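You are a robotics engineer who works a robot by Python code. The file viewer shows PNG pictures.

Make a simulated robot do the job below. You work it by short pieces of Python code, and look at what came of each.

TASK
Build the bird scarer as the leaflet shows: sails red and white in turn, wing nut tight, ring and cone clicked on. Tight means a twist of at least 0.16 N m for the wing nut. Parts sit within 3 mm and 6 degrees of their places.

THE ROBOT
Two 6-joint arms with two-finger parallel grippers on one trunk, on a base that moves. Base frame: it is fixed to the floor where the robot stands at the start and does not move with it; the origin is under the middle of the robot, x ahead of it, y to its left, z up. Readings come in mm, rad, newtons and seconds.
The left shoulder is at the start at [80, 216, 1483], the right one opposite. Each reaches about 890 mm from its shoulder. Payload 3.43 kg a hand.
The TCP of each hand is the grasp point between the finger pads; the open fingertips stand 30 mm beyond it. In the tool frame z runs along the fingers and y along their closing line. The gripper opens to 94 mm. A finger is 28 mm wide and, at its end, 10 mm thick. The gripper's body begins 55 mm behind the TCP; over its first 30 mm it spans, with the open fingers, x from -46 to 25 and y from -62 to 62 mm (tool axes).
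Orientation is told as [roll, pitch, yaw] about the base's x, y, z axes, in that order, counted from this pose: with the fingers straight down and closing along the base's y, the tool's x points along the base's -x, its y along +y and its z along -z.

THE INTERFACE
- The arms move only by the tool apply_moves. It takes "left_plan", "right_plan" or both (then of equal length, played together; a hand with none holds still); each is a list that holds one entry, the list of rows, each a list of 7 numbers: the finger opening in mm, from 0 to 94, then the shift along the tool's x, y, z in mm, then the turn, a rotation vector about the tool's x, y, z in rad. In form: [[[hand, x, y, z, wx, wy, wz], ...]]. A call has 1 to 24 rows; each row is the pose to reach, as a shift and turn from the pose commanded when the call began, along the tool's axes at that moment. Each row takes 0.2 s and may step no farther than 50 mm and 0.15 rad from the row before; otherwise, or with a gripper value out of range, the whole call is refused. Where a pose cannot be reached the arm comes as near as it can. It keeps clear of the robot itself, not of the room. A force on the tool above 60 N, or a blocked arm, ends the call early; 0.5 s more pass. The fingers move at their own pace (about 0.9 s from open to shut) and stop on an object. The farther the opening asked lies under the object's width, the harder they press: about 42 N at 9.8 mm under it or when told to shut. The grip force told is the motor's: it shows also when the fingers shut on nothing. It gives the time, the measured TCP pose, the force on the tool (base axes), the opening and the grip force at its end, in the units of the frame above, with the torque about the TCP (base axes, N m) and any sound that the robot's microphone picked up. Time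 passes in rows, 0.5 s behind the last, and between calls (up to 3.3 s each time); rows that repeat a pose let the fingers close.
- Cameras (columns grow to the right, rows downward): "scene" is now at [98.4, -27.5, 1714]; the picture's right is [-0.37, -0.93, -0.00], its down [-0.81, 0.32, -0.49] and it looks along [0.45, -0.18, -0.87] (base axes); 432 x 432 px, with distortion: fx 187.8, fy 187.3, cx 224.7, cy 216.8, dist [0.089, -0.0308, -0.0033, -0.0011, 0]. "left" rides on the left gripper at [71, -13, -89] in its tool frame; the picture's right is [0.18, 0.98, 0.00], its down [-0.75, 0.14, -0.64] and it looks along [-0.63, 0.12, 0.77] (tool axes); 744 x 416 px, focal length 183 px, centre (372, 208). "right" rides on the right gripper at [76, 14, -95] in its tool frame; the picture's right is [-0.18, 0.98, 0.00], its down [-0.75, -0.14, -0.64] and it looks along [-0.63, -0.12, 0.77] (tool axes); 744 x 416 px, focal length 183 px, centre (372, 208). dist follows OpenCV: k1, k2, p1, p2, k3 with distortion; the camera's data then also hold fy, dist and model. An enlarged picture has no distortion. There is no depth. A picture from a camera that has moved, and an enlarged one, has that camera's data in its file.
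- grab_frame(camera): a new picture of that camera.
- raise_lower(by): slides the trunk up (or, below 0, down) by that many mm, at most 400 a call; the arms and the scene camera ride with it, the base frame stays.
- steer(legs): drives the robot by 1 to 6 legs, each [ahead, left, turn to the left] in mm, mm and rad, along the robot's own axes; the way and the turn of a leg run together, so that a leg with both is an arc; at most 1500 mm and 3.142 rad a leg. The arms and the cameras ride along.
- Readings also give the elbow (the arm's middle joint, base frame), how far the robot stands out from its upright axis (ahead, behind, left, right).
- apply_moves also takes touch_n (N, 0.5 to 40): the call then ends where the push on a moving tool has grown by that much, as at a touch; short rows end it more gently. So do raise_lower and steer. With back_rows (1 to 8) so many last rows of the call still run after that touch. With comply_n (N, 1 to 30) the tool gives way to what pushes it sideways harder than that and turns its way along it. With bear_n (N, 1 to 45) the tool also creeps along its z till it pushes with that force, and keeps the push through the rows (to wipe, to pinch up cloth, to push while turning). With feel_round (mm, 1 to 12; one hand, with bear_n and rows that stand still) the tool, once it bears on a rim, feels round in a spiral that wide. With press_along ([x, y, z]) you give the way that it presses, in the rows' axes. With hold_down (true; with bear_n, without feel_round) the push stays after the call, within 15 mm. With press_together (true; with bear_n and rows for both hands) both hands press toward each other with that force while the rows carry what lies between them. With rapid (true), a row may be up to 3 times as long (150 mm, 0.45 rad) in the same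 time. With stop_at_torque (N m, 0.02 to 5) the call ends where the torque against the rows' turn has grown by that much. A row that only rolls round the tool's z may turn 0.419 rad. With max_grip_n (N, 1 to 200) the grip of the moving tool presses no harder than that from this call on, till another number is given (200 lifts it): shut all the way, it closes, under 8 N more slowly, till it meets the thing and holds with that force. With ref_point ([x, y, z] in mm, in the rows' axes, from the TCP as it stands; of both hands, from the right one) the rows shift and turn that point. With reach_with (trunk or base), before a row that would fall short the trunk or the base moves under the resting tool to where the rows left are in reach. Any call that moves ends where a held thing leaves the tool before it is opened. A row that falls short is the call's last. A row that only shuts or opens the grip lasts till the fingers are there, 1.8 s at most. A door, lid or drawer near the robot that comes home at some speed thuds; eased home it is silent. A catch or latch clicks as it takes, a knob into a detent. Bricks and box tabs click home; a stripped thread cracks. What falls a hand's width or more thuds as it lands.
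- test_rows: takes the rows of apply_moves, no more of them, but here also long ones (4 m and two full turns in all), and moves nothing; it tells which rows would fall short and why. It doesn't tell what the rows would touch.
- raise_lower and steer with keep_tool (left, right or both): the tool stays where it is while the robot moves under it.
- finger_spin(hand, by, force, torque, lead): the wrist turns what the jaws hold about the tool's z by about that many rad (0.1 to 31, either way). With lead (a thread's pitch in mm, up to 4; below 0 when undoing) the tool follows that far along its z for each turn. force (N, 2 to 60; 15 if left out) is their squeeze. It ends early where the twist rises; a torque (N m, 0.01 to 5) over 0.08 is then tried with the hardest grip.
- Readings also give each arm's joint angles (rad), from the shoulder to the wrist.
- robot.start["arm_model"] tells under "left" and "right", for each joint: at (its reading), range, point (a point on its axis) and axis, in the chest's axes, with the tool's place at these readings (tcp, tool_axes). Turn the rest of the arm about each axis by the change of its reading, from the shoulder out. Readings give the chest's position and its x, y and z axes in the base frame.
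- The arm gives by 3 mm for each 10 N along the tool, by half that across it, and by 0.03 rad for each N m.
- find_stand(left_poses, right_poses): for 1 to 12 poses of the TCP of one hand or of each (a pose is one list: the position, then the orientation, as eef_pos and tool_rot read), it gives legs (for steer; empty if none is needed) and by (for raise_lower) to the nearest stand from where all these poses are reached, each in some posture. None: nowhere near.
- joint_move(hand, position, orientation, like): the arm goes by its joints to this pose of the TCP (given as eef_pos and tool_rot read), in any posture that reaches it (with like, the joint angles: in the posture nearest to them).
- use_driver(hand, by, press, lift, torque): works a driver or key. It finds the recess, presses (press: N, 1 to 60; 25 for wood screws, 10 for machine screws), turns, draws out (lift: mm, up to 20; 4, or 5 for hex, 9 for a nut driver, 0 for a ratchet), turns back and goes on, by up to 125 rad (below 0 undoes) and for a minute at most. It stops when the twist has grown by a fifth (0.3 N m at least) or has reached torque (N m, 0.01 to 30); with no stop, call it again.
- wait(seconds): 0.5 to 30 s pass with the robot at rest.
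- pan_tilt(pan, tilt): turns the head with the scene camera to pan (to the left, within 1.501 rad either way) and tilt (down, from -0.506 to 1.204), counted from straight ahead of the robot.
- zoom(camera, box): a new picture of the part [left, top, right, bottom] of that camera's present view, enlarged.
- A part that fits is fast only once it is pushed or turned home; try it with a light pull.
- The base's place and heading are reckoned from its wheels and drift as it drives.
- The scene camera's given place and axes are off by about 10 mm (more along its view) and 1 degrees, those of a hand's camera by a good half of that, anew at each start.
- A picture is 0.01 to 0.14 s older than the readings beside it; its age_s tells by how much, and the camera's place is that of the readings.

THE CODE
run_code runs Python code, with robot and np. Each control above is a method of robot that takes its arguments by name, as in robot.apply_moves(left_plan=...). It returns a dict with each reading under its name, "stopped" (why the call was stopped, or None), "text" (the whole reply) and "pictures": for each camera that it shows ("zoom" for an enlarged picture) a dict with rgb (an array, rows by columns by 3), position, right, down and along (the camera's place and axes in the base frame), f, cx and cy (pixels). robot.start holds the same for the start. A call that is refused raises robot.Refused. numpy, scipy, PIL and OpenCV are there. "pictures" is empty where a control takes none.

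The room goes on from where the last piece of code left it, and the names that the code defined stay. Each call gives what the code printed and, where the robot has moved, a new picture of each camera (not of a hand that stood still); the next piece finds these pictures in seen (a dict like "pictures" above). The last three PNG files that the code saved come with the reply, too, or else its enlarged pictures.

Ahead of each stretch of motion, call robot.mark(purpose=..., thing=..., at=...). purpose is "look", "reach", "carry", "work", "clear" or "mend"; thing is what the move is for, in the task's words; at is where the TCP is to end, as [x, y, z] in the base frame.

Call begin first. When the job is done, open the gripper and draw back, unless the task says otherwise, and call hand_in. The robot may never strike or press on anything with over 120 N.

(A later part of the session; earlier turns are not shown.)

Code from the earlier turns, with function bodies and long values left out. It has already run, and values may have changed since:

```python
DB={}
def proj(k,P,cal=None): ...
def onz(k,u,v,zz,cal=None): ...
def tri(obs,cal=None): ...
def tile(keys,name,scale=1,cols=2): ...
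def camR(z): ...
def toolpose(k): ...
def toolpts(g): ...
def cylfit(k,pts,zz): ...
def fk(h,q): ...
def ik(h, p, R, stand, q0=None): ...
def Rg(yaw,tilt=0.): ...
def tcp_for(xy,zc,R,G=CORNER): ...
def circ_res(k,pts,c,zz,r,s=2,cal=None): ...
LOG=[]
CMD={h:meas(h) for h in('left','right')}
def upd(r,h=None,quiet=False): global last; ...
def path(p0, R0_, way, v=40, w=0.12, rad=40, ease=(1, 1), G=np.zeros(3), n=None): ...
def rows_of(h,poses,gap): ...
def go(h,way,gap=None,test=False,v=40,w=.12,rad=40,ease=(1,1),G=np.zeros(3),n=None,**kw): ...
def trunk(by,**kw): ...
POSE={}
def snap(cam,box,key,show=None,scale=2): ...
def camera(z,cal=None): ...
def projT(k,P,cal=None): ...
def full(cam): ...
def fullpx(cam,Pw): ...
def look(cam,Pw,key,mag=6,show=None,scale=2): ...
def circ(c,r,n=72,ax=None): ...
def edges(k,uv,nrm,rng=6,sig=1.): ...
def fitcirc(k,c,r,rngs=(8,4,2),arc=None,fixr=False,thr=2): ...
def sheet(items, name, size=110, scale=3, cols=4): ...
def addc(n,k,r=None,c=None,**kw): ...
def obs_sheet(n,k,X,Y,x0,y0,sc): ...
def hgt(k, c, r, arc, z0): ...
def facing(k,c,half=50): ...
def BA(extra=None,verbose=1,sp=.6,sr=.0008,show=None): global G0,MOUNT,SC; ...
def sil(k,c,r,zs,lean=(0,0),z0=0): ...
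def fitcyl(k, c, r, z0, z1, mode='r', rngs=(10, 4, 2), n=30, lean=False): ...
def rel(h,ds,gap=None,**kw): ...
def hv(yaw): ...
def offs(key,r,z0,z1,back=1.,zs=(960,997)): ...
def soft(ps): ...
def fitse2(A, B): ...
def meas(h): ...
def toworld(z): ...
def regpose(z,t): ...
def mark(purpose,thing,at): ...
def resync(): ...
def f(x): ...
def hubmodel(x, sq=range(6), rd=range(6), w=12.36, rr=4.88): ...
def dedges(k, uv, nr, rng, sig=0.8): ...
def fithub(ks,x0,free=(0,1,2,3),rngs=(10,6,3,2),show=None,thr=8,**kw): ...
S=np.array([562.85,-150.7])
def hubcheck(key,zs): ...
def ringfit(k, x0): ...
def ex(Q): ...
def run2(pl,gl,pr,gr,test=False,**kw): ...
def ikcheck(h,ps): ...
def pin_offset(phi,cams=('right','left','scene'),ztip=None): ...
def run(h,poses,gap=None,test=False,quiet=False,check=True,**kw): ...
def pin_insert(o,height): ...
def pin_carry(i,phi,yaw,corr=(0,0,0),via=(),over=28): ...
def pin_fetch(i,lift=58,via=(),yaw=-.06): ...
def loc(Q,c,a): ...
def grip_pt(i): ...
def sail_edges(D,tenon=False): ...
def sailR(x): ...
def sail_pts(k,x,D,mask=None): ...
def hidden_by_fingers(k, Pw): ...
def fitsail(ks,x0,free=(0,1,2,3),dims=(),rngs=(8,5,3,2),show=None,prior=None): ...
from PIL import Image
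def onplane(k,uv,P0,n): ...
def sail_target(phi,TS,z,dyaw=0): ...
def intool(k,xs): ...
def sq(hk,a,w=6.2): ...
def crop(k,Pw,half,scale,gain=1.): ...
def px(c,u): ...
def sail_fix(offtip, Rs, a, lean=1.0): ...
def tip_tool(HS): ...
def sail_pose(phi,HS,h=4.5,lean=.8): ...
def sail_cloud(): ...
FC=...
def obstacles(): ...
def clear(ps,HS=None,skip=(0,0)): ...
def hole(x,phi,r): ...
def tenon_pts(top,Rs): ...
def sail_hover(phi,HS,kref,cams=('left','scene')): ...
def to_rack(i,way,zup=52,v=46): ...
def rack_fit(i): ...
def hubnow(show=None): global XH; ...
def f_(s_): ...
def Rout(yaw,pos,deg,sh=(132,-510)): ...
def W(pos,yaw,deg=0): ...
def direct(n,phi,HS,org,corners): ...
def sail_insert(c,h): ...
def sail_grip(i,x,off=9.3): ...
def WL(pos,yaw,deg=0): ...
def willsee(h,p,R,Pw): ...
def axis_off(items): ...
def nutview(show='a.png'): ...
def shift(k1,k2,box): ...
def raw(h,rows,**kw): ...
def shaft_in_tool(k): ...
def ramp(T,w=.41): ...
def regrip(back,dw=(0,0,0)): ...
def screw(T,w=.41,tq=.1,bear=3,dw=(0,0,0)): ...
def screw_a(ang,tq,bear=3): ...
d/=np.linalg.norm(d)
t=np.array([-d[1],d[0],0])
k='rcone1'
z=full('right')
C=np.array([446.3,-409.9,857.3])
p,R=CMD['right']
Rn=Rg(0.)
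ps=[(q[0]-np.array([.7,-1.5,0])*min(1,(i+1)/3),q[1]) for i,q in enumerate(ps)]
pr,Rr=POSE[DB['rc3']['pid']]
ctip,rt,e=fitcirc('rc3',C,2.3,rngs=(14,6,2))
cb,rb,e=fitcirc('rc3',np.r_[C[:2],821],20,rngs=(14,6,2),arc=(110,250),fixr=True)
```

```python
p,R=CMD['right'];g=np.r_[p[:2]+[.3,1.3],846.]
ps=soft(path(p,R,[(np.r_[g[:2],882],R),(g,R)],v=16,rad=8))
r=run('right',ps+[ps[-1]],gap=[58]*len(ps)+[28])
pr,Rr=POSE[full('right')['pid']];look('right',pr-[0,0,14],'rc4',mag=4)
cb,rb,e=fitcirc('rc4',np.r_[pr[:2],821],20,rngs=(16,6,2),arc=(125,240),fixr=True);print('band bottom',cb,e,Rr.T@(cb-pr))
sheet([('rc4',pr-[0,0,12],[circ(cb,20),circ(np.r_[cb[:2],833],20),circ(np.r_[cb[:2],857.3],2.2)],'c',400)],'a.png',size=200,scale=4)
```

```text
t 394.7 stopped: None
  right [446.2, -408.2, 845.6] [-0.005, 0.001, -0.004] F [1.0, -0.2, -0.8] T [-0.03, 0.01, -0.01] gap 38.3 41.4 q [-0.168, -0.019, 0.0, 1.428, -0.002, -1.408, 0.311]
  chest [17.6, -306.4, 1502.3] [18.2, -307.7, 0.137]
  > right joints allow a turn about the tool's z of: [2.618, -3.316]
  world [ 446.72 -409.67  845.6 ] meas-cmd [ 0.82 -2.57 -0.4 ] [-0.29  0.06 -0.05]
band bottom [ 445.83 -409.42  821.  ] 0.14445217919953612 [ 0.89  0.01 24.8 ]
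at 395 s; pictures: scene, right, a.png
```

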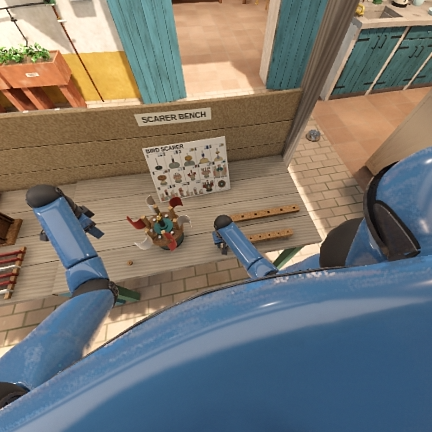

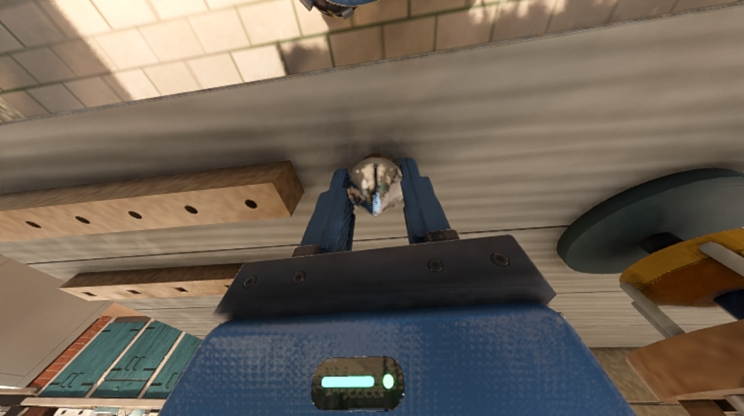

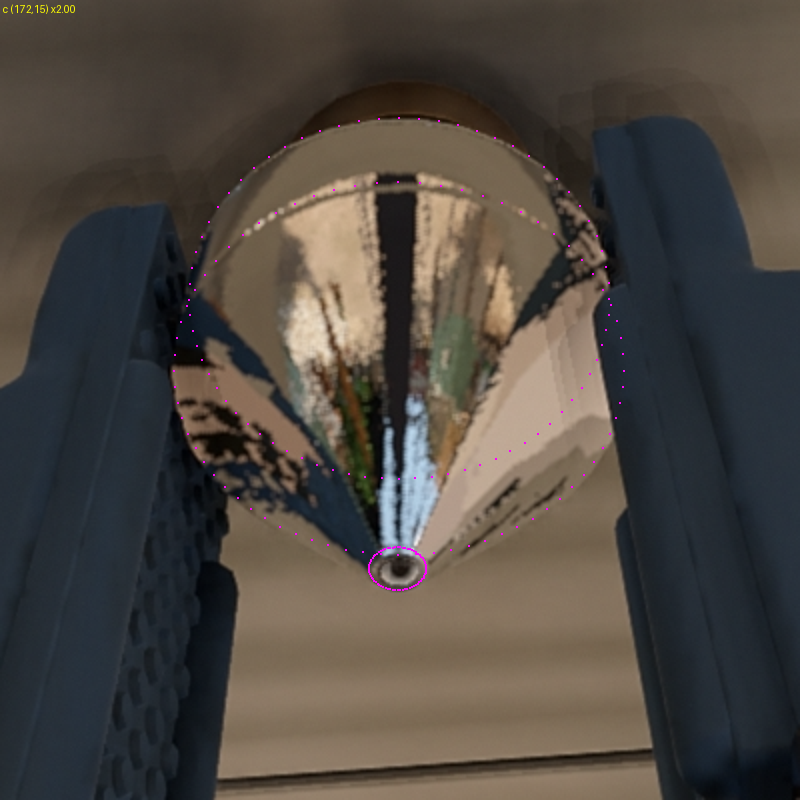

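```python
CT=Rr.T@(cb-pr);CR=Rr.T@np.array([0,0,1.])
mark('carry','cone',np.r_[S,1060])
r=rel('right',[[0,-.3,z] for z in (2,6,13,23,36,50,58)],gap=28)
pr,Rr=POSE[full('right')['pid']];look('right',pr-[0,0,25],'rc5',mag=3.5)
cb2,rb,e=fitcirc('rc5',pr+Rr@CT,20,rngs=(6,3,2),arc=(125,240),fixr=True);print('band bottom in tool',Rr.T@(cb2-pr),e)
sheet([('rc5',pr-[0,0,22],[circ(cb2,20),circ(cb2+[0,0,36.3],2.2)],'c',410)],'a.png',size=200,scale=4)
```

```text
t 396.5 stopped: None
  right [445.3, -409.6, 903.9] [-0.005, 0.001, -0.004] F [0.3, -0.9, -0.9] T [0.03, 0.03, 0.0] gap 38.3 41.5 q [-0.166, -0.056, 0.0, 1.653, -0.003, -1.597, 0.307]
  chest [17.6, -306.4, 1502.3] [18.2, -307.7, 0.137]
  > right joints allow a turn about the tool's z of: [2.618, -3.316]
  world [ 445.83 -411.07  903.9 ] meas-cmd [-0.07 -3.67 -0.1 ] [-0.29  0.06 -0.05]
band bottom in tool [ 0.9   0.02 24.8 ] 0.1606042411703114
at 397 s; pictures: scene, right, a.png
```

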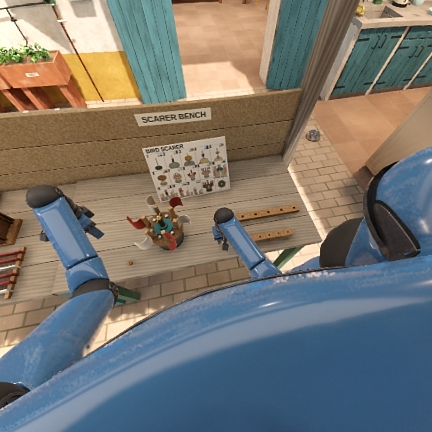

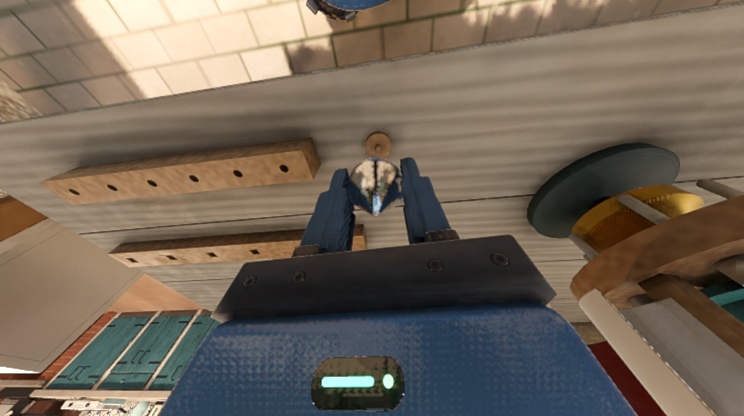

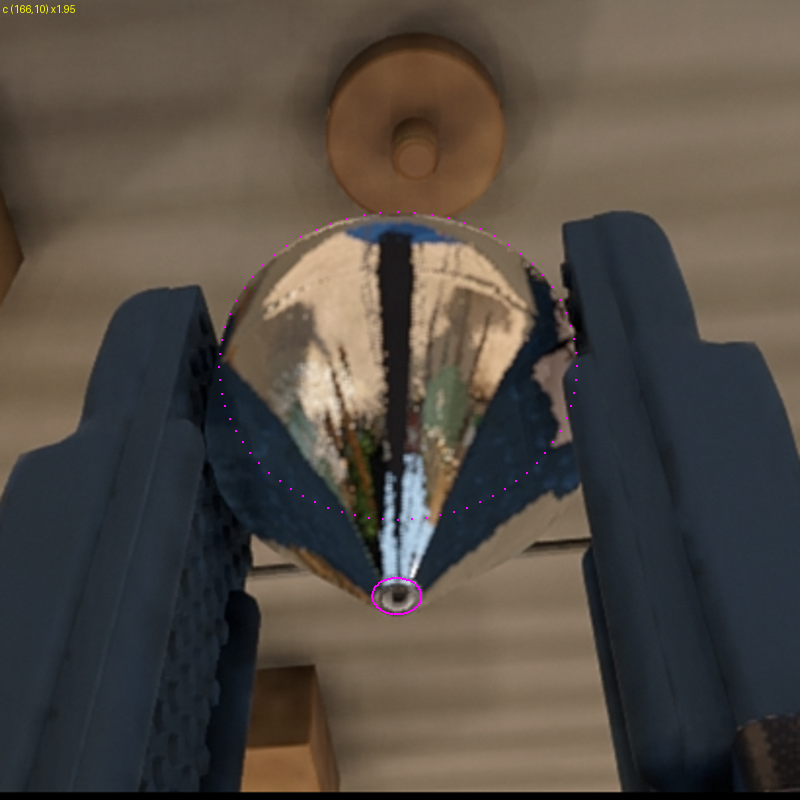

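```python
CMD['right']=(CMD['right'][0]+[0,-2.3,0],CMD['right'][1]);p,R=CMD['right'];Rn=Rg(0.)
tg=np.r_[562.9,-151.0,0]-np.r_[(Rn@CT)[:2],0]
ps=soft(path(p,R,[W([490,-385,1000],0,1),W([532,-325,1058],0,3),W([556,-200,1080],0,1),(tg+[0,0,1082],Rn),(tg+[0,0,1073],Rn)],v=30,rad=15))
print(len(ps));o_=ikcheck('right',ps);print([q[0].round(0) for q in ps])
FC0=FC.copy();FC=np.vstack([FC0+np.sign(FC0)*[0,10,0]*(FC0[:,2:]>-50),circ(np.array([0,0,38.2]),8)]);clear(ps,skip=(0,3));FC=FC0
assert o_[:,3].min()>-1.995
r=run('right',ps,gap=28)
pr,Rr=POSE[full('right')['pid']];look('right',np.r_[S,1010],'rc6',mag=3.5,show='a.png');look('scene',np.r_[S,1000],'sc6',show='b.png');look('left',np.r_[S,1040],'lc6',mag=5,show='c.png')
```

```text
16
ik max err 0.0 j6 min -1.95 j7 0.32 0.69 elbow 1.16
[array([ 450., -407.,  913.]), array([ 459., -403.,  932.]), array([ 471., -396.,  958.]), array([ 483., -389.,  985.]), array([ 496., -377., 1008.]), array([ 509., -357., 1027.]), array([ 523., -338., 1045.]), array([ 534., -315., 1060.]), array([ 539., -286., 1065.]), array([ 545., -257., 1070.]), array([ 551., -228., 1075.]), array([ 556., -199., 1080.]), array([ 561., -170., 1081.]), array([ 564., -153., 1080.]), array([ 564., -151., 1075.]), array([ 564., -151., 1073.])]
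{'sail-49': (np.float64(43.7), 11), 'sail70': (np.float64(61.2), 12), 'sail190': (np.float64(53.2), 11), 'sail130': (np.float64(58.5), 12), 'sail10': (np.float64(61.6), 12), 'sail250': (np.float64(19.3), 8), 'shaft': (np.float64(15.0), 12), 'pins': (np.float64(96.6), 10), 'hub': (np.float64(107.9), 9)}
t 400.1 stopped: None
  right [566.2, -150.4, 1072.4] [0.0, -0.002, -0.005] F [1.3, -1.6, -1.0] T [0.01, 0.01, -0.01] gap 38.3 42.0 q [-0.548, 0.656, 0.0, 1.157, -0.002, -1.812, 0.691]
  chest [17.7, -306.6, 1502.3] [18.2, -307.7, 0.137]
  > right joints allow a turn about the tool's z of: [2.269, -3.665]
  world [ 565.91 -151.49 1072.4 ] meas-cmd [ 2.12 -0.48 -0.6 ] [-0.   -0.11 -0.11]
at 400 s; pictures: scene, right, a.png, b.png, c.png
```

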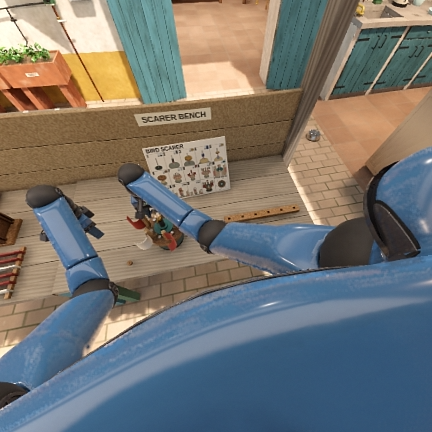

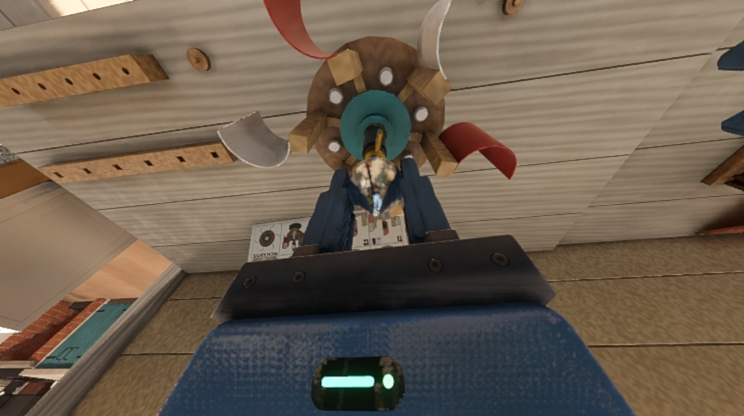

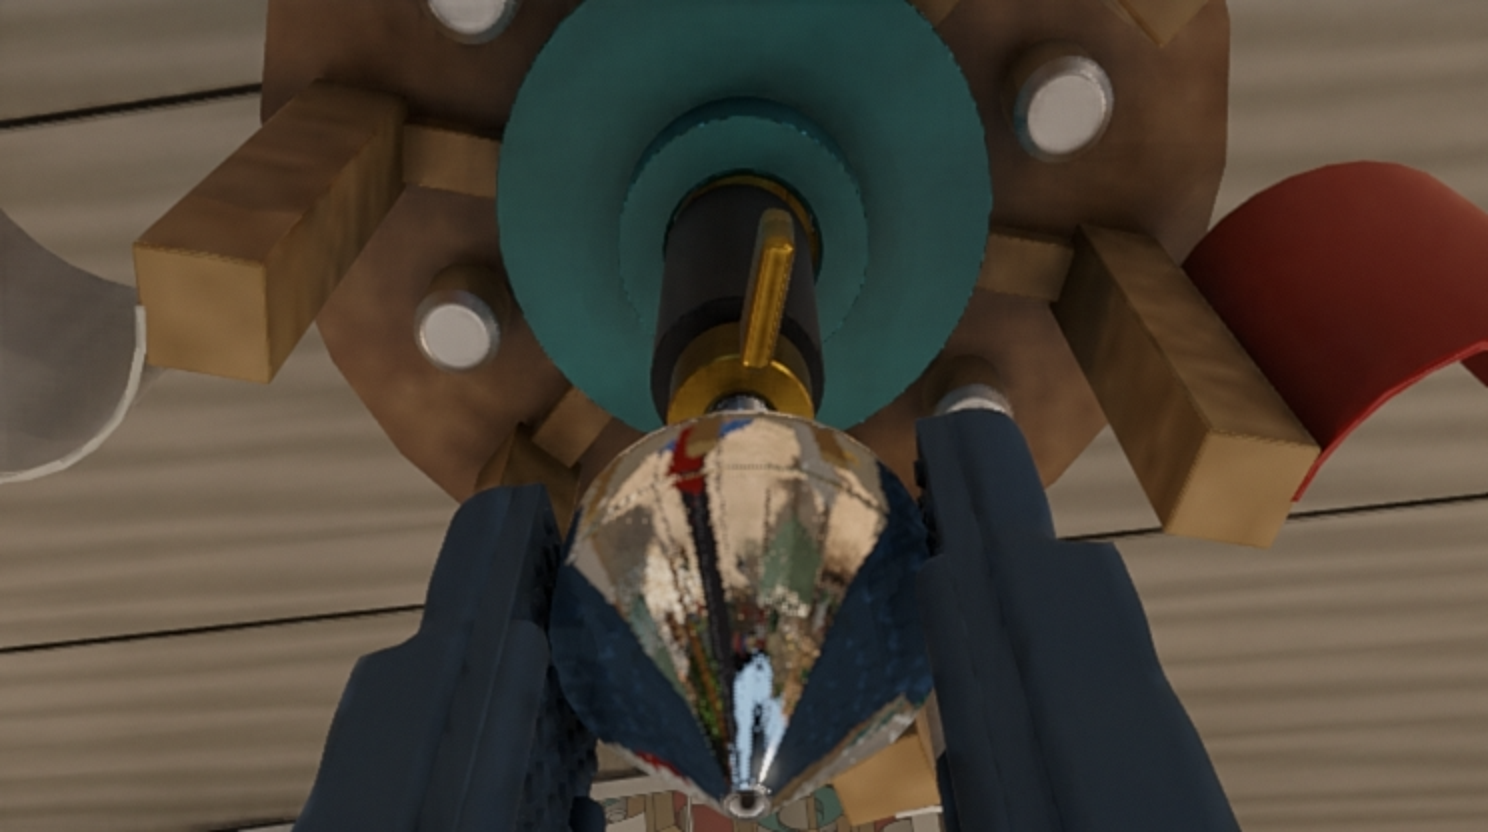

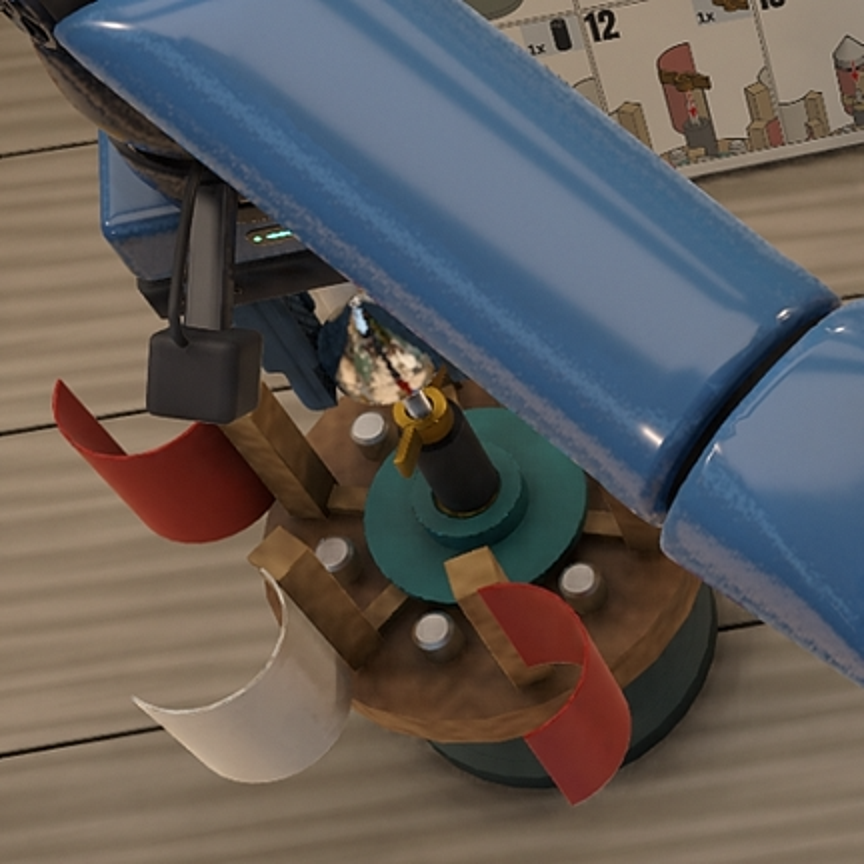

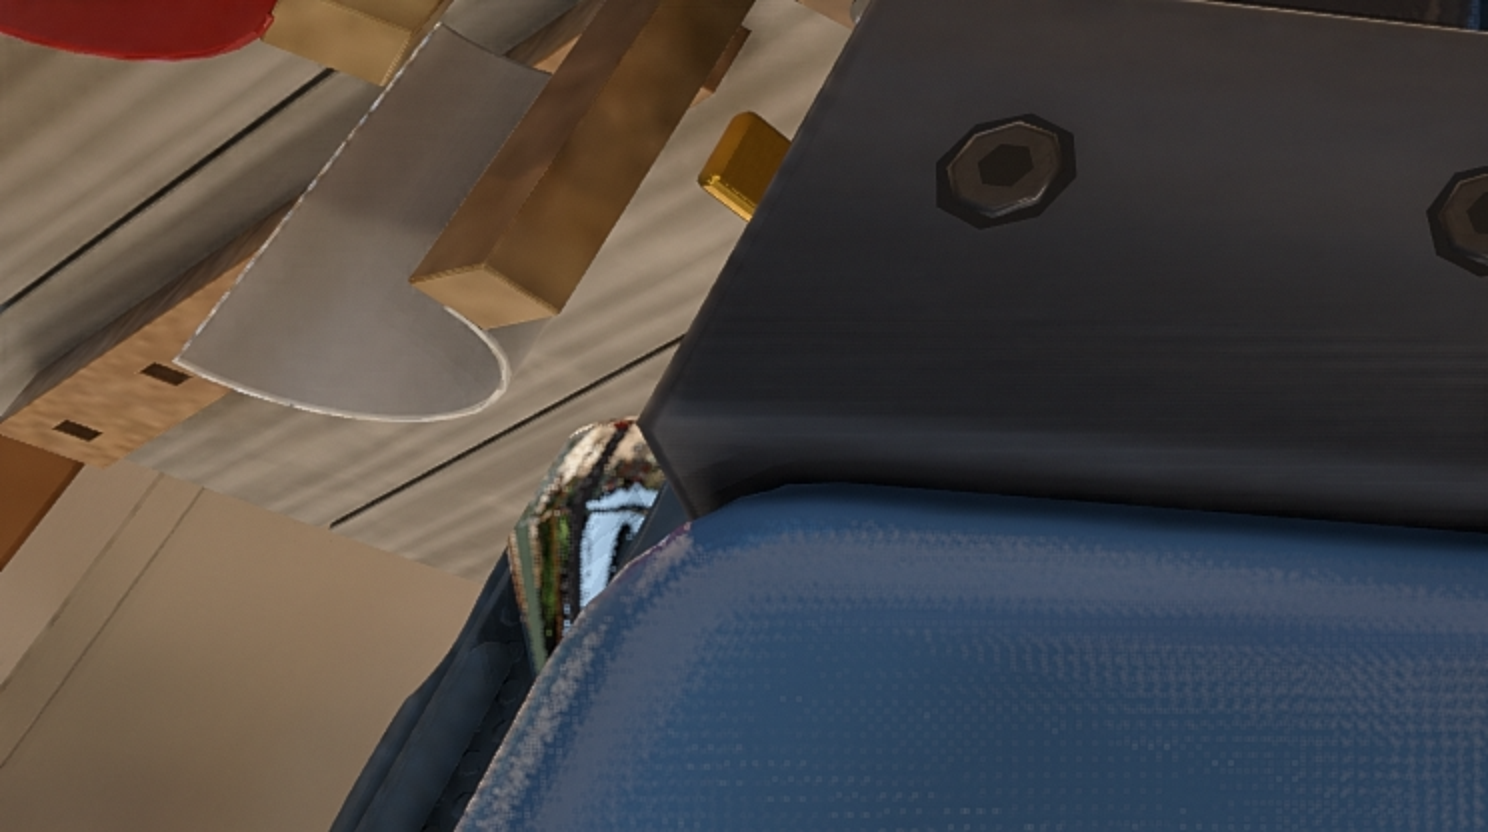

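```python
look('right',np.r_[S,1012],'rc7',mag=6)
cb2,rb,e=fitcirc('rc6',pr+Rr@CT,20,rngs=(6,3,2),arc=(125,240),fixr=True);print('cone',cb2,Rr.T@(cb2-pr),e)
c0=onplane('rc6',np.array([740,428])/2,np.r_[S,1014.35],np.array([0,0,1.]))
cn,rn,e=fitcirc('rc7',c0,9.2,rngs=(8,4,2),arc=(95,260),fixr=True);print('nut top',c0,cn,e)
xr_=ringfit('rc6',np.r_[cn[:2],950.9]);cr,rr,e=fitcirc('rc6',np.r_[cn[:2],950.9],20.8,rngs=(8,4,2));print('ring top',cr,rr,e)
sock=pr+Rr@(CT-CR*13.4);print('socket',sock,'offset to nut',sock[:2]-cn[:2],'to ring',sock[:2]-cr[:2],'meas-cmd',pr-CMD['right'][0])
sheet([('rc7',cn,[circ(cn,9.2),circ(cb2,20),circ(cr,rr)],'c',330)],'a.png',size=200,scale=4)
```

```text
cone [ 564.47 -150.87 1047.48] [ 0.95 -0.04 24.8 ] 0.1528373101031471
nut top [ 562.25 -151.21 1014.35] [ 561.76 -150.87 1014.35] 0.2789833749907307
ring [ 562.01 -150.71  950.36] in tool [  3.61   0.12 121.91] 0.47
ring top [ 561.46 -150.54  950.9 ] 20.604001189130326 0.3826846768353445
socket [ 564.57 -150.76 1034.08] offset to nut [2.81 0.11] to ring [ 3.11 -0.22] meas-cmd [ 1.58  0.17 -0.72]
at 400 s; pictures: a.png
```

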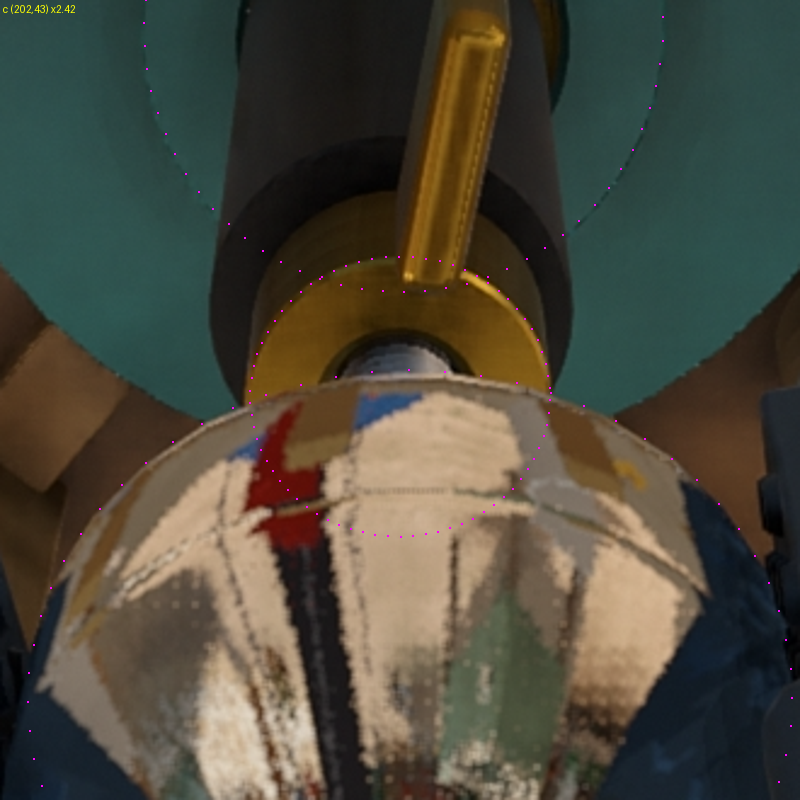

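```python
c=np.array([-1.9,0,0]);mark('work','cone',np.r_[S,1055])
r=rel('right',[c+[0,0,-z] for z in (1,3,5,7,9,11,13,15,17,19,20.5)],gap=28,touch_n=10)
pr,Rr=POSE[full('right')['pid']];look('right',np.r_[S,1010],'rc8',mag=3.5,show='a.png');look('scene',np.r_[S,1000],'sc8',show='b.png')
cb2,rb,e=fitcirc('rc8',pr+Rr@CT,20,rngs=(6,3,2),arc=(125,240),fixr=True);print('cone',cb2,Rr.T@(cb2-pr),e)
cr,rr,e=fitcirc('rc8',np.r_[S,950.9],20.8,rngs=(8,4,2));print('ring top',cr,rr,e,'socket bottom',pr[2]-38.2)
```

```text
t 403.0 stopped: stopped in row 11 (right hand): the force on the tool changed by as much as was asked; the commanded pose now lies on the row's line, as far along as the tool got
  right [564.9, -148.9, 1057.7] [-0.004, 0.0, -0.005] F [-0.4, -0.9, 1.0] T [0.02, 0.0, -0.02] gap 38.3 42.2 q [-0.55, 0.649, 0.0, 1.121, -0.003, -1.772, 0.693]
  chest [17.2, -306.6, 1502.2] [18.1, -307.7, 0.139]
  > right joints allow a turn about the tool's z of: [2.269, -3.665]
  > heard: snap
  > stopped in row 11 (right hand): the force on the tool changed by as much as was asked; the commanded pose now lies on the row's line, as far along as the tool got
  world [ 564.61 -150.   1057.7 ] meas-cmd [ 2.72  1.01 -0.  ] [-0.23  0.   -0.11]
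cone [ 563.46 -150.42 1032.08] [ 0.96 -0.05 24.8 ] 0.19678891792316436
ring top [ 561.54 -149.66  950.9 ] 20.522344180342365 0.3794993917251172 socket bottom 1018.6783799248267
at 403 s; pictures: scene, right, a.png, b.png
```

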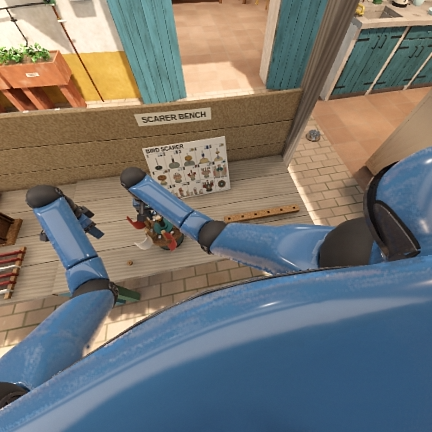

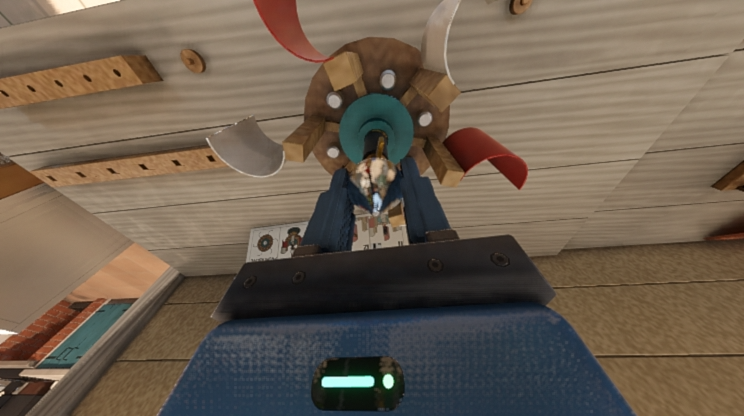

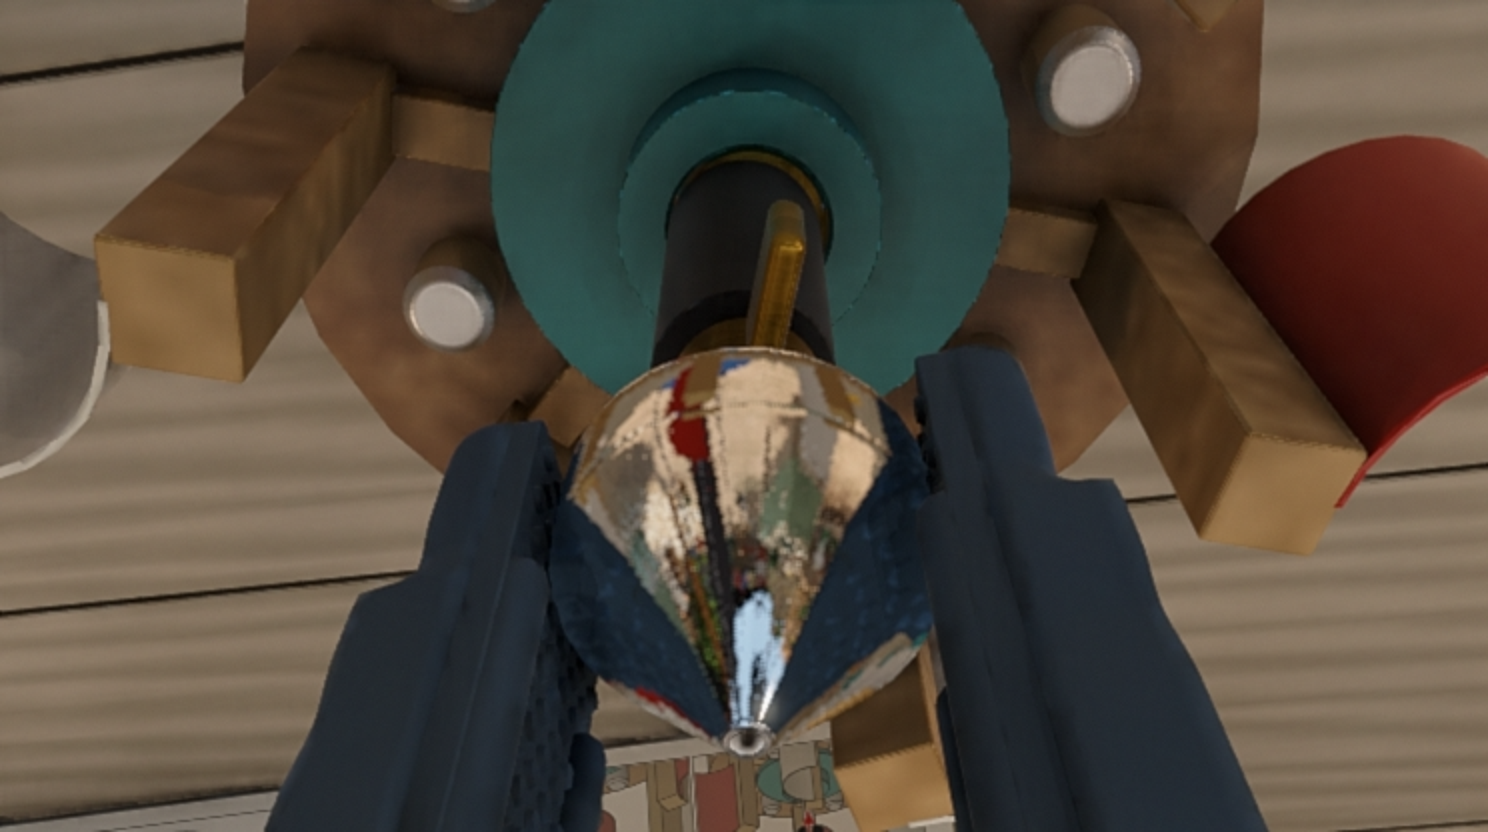

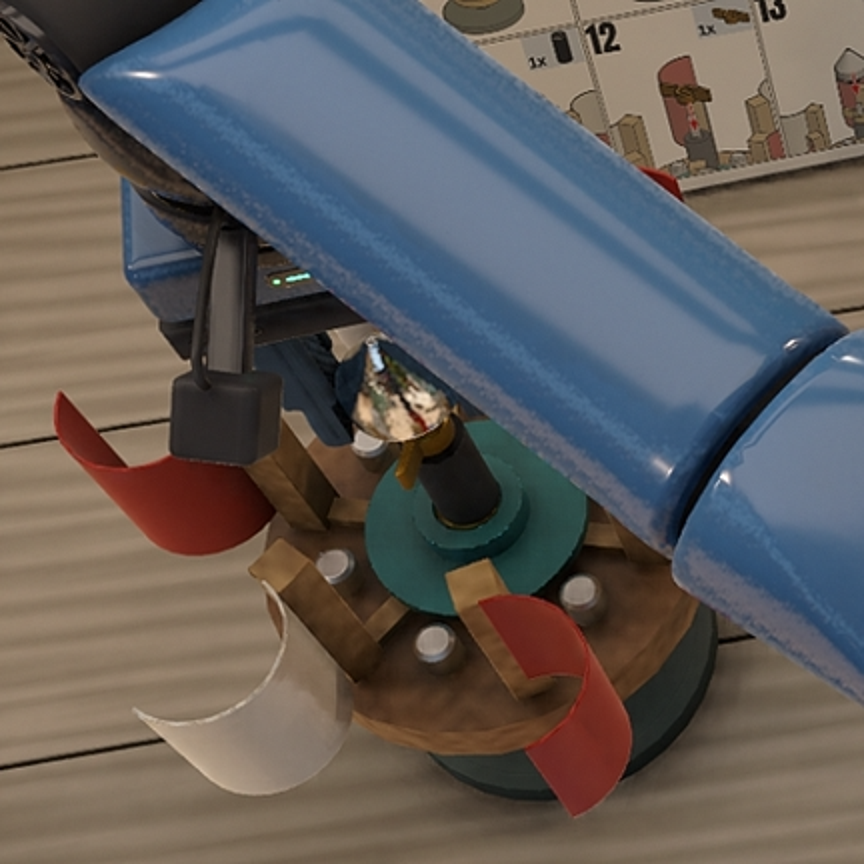

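```python
mark('work','cone',CMD['right'][0]+[0,0,2])
r=rel('right',[[0,0,z] for z in (1,1.8,2.1,2.1,2.1)],gap=28)
print([l for l in r['text'].split('\n') if 'mean' in l])
pr,Rr=POSE[full('right')['pid']];look('right',np.r_[S,1010],'rc9',mag=3.5)
A=DB['rc8']['rgb'].astype(float);B=DB['rc9']['rgb'].astype(float)
cr,rr,e=fitcirc('rc9',np.r_[S,950.9],20.8,rngs=(8,4,2));print(pr,cr,rr)
Image.fromarray(np.dstack([A[...,1],B[...,1],B[...,1]]).astype('uint8')).resize((1116,624),Image.LANCZOS).save('b.png')
```

```text
t 404.0 stopped: None
  right [564.9, -148.9, 1057.7] [-0.004, 0.0, -0.005] F [1.2, -1.3, -6.7] T [-0.02, -0.09, 0.01] gap 38.3 42.1 q [-0.55, 0.646, 0.0, 1.129, -0.003, -1.777, 0.693]
  chest [19.4, -305.7, 1501.8] [18.2, -307.7, 0.137]
  > right joints allow a turn about the tool's z of: [2.269, -3.665]
  world [ 564.61 -150.   1057.7 ] meas-cmd [ 2.72  1.01 -2.1 ] [-0.23  0.   -0.11]
['left_mean force: [0.02, 0.04, 0.28]', 'right_mean force: [1.46, -0.26, -6.08]']
[ 564.47 -150.28 1056.88] [ 561.59 -149.67  950.9 ] 20.53244831777404
at 404 s; pictures: scene, b.png
```

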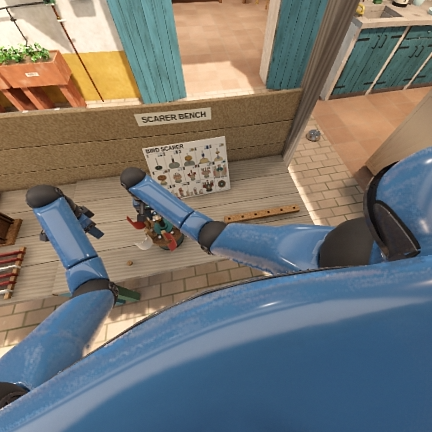

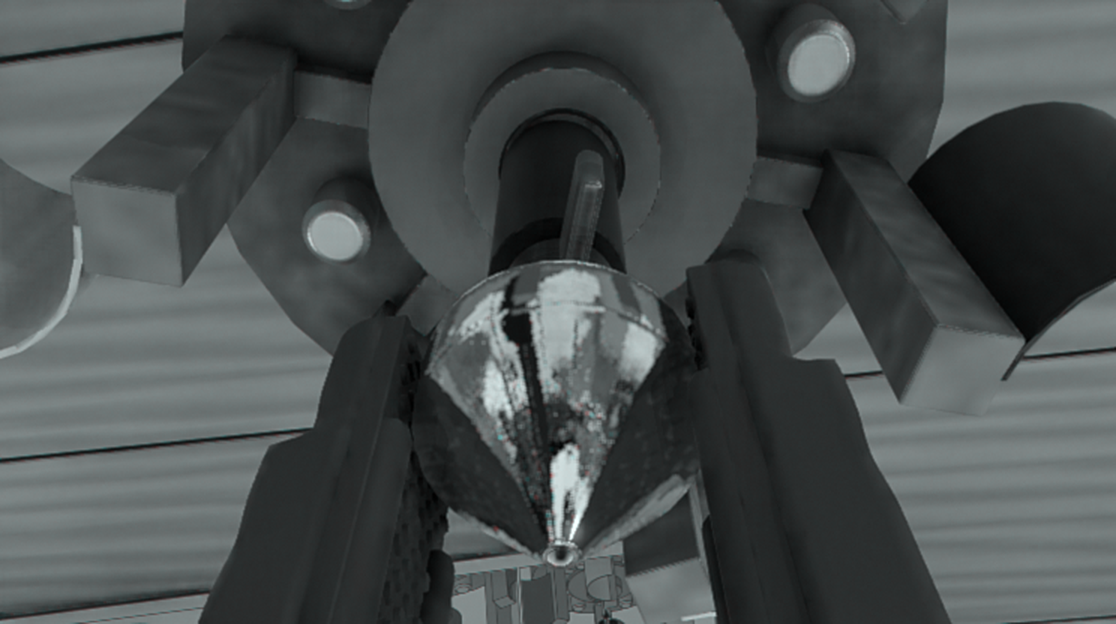

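```python
CMD['right']=(CMD['right'][0]+[2.2,.8,0],CMD['right'][1]);p,R=CMD['right']
end=W([530,-395,1030],.35);print(willsee('right',*end,np.r_[S,1068]),willsee('right',*end,np.r_[S,810]))
ps=[(p,R)]+path(p,R,[(np.r_[p[:2],1112],R),W([558,-225,1104],.05,3),W([540,-330,1062],.25,2),end],v=30,rad=10)
o_=ikcheck('right',ps);print([q[0].round(0) for q in ps]);assert o_[:,3].min()>-1.995
mark('clear','cone',end[0])
r=run('right',ps,gap=64)
look('scene',np.r_[S,950],'sf',show='a.png');look('right',np.r_[S,1010],'rf1',mag=2.6,show='b.png');look('right',np.r_[S,880],'rf2',mag=3,show='c.png')
```

```text
[691.23 313.2 ] [504.43 159.88]
ik max err 0.0 j6 min -1.98 j7 -0.07 0.69 elbow 1.13
[array([ 564., -150., 1060.]), array([ 564., -150., 1070.]), array([ 564., -150., 1090.]), array([ 563., -161., 1111.]), array([ 561., -189., 1108.]), array([ 559., -217., 1105.]), array([ 555., -244., 1096.]), array([ 550., -270., 1086.]), array([ 546., -296., 1075.]), array([ 541., -323., 1065.]), array([ 537., -348., 1053.]), array([ 533., -373., 1041.]), array([ 531., -389., 1033.]), array([ 530., -395., 1030.])]
t 408.5 stopped: None
  right [528.8, -393.3, 1028.7] [-0.002, 0.005, 0.345] F [-1.1, 0.0, 0.3] T [0.01, 0.01, -0.02] gap 64.3 0.0 q [-0.141, 0.206, 0.0, 1.731, -0.002, -1.943, -0.065]
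  chest [18.0, -306.4, 1502.1] [18.2, -307.7, 0.137]
  > right joints allow a turn about the tool's z of: [2.967, -2.793]
  world [ 529.28 -394.51 1028.7 ] meas-cmd [-0.72  0.49 -1.3 ] [-0.21  0.23 -0.11]
at 408 s; pictures: scene, right, a.png, b.png, c.png
```

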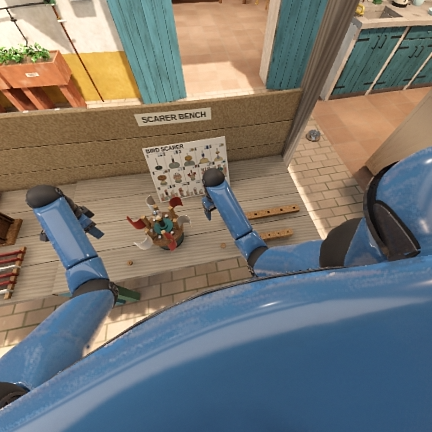

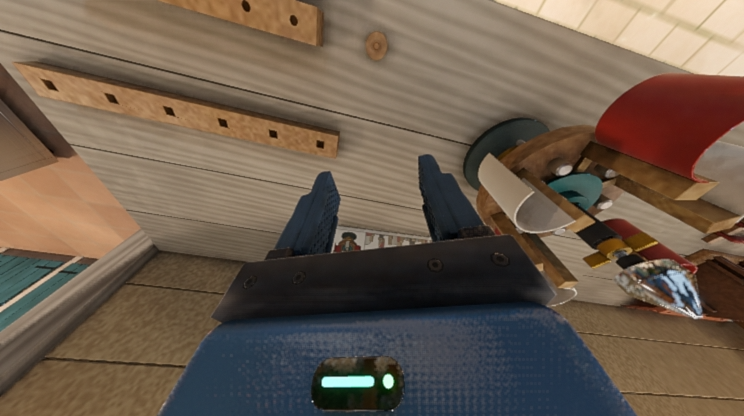

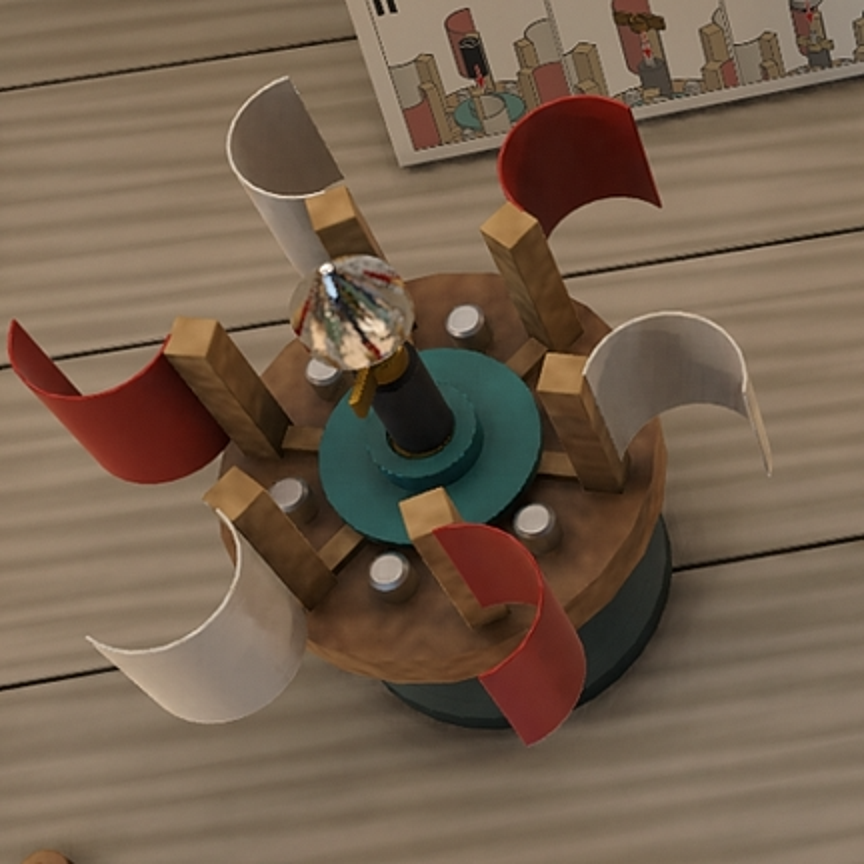

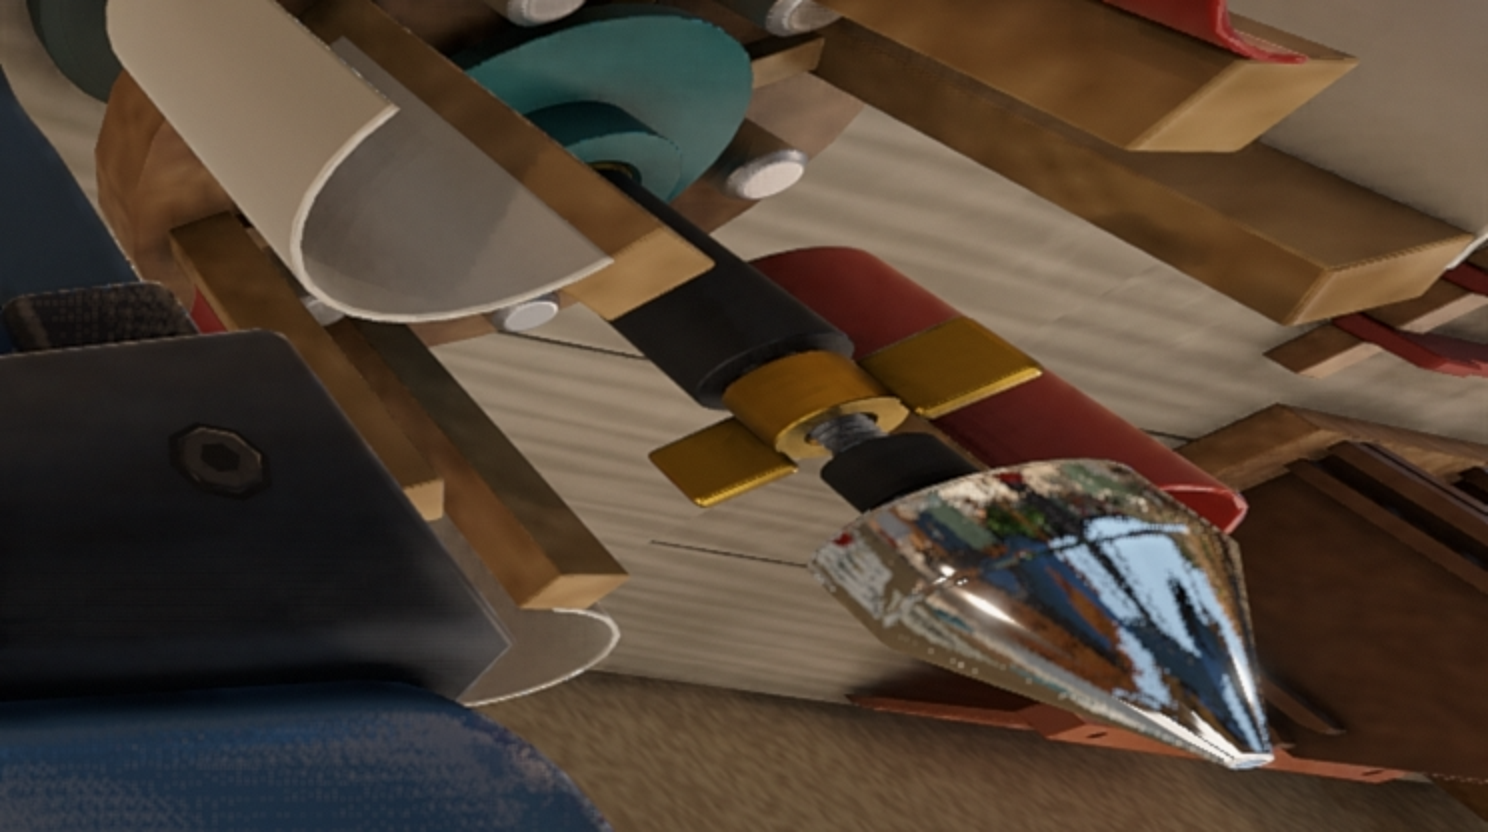

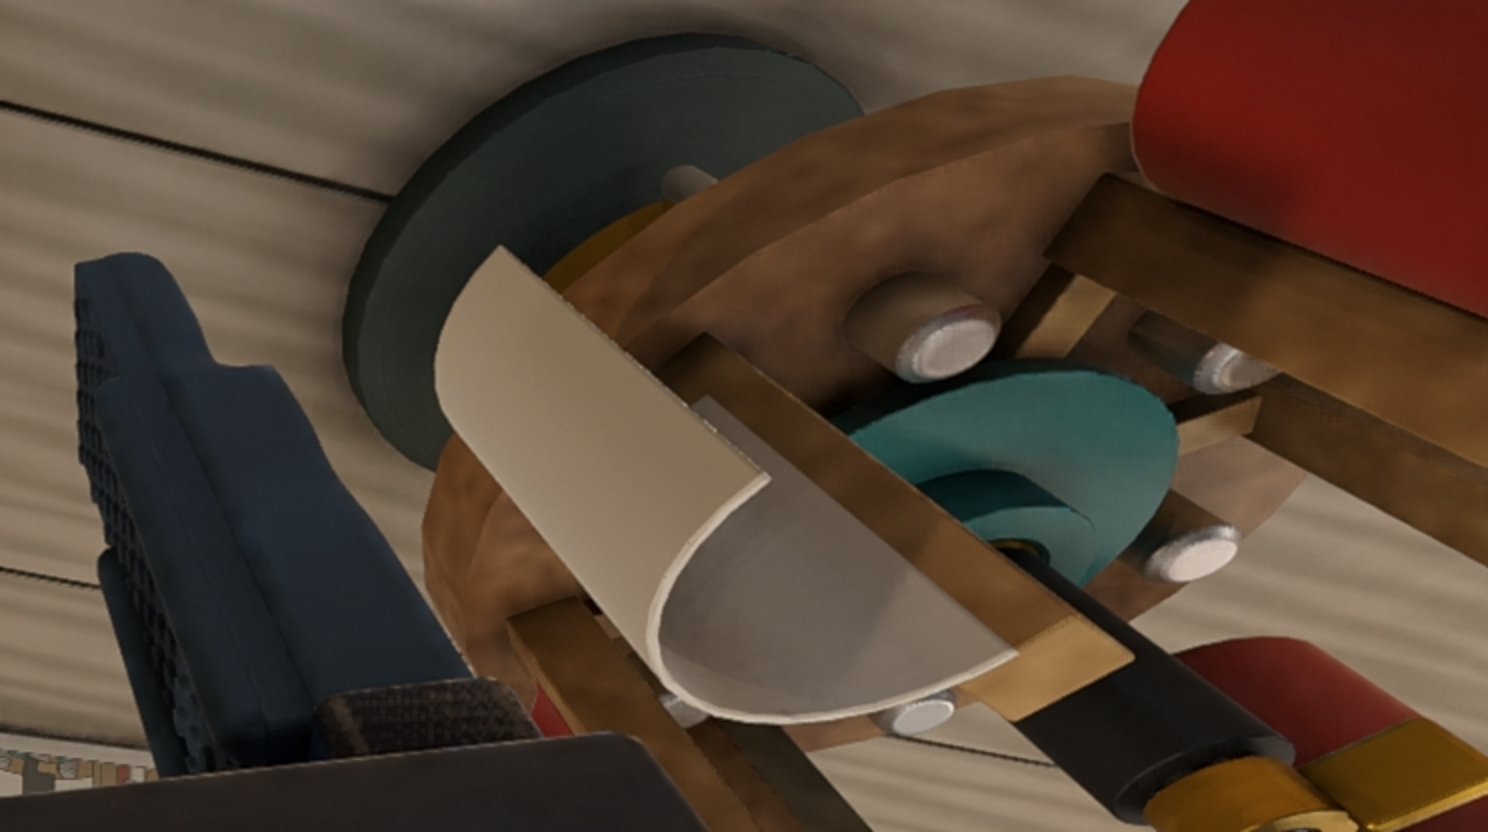

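```python
for r_ in LOG:
    for l in r_['text'].split('\n'):
        if l.startswith('heard'): print(r_['time_s'],l)
print('max force read',max(np.linalg.norm(r_[h+'_wrist_force']) for r_ in LOG for h in('left','right') if h+'_wrist_force' in r_))
snap('scene',[138,132,238,208],'lf','a.png',scale=3)
Image.fromarray(full('scene')['rgb'][110:310]).resize((1728,800),Image.LANCZOS).save('b.png')
k='rf1';ax=np.r_[S,0]
sheet([(k,np.r_[S,1030],[circ(np.r_[S,1019],8),circ(np.r_[S,1032.3],20),circ(np.r_[S,1068.6],2.2),circ(np.r_[S,1003.5],9.25)],'f',400)],'c.png',size=220,scale=4)
```

```text
312.7 heard: snap
403.0 heard: snap
max force read 6.929646455628166
at 408 s; pictures: a.png, b.png, c.png
```

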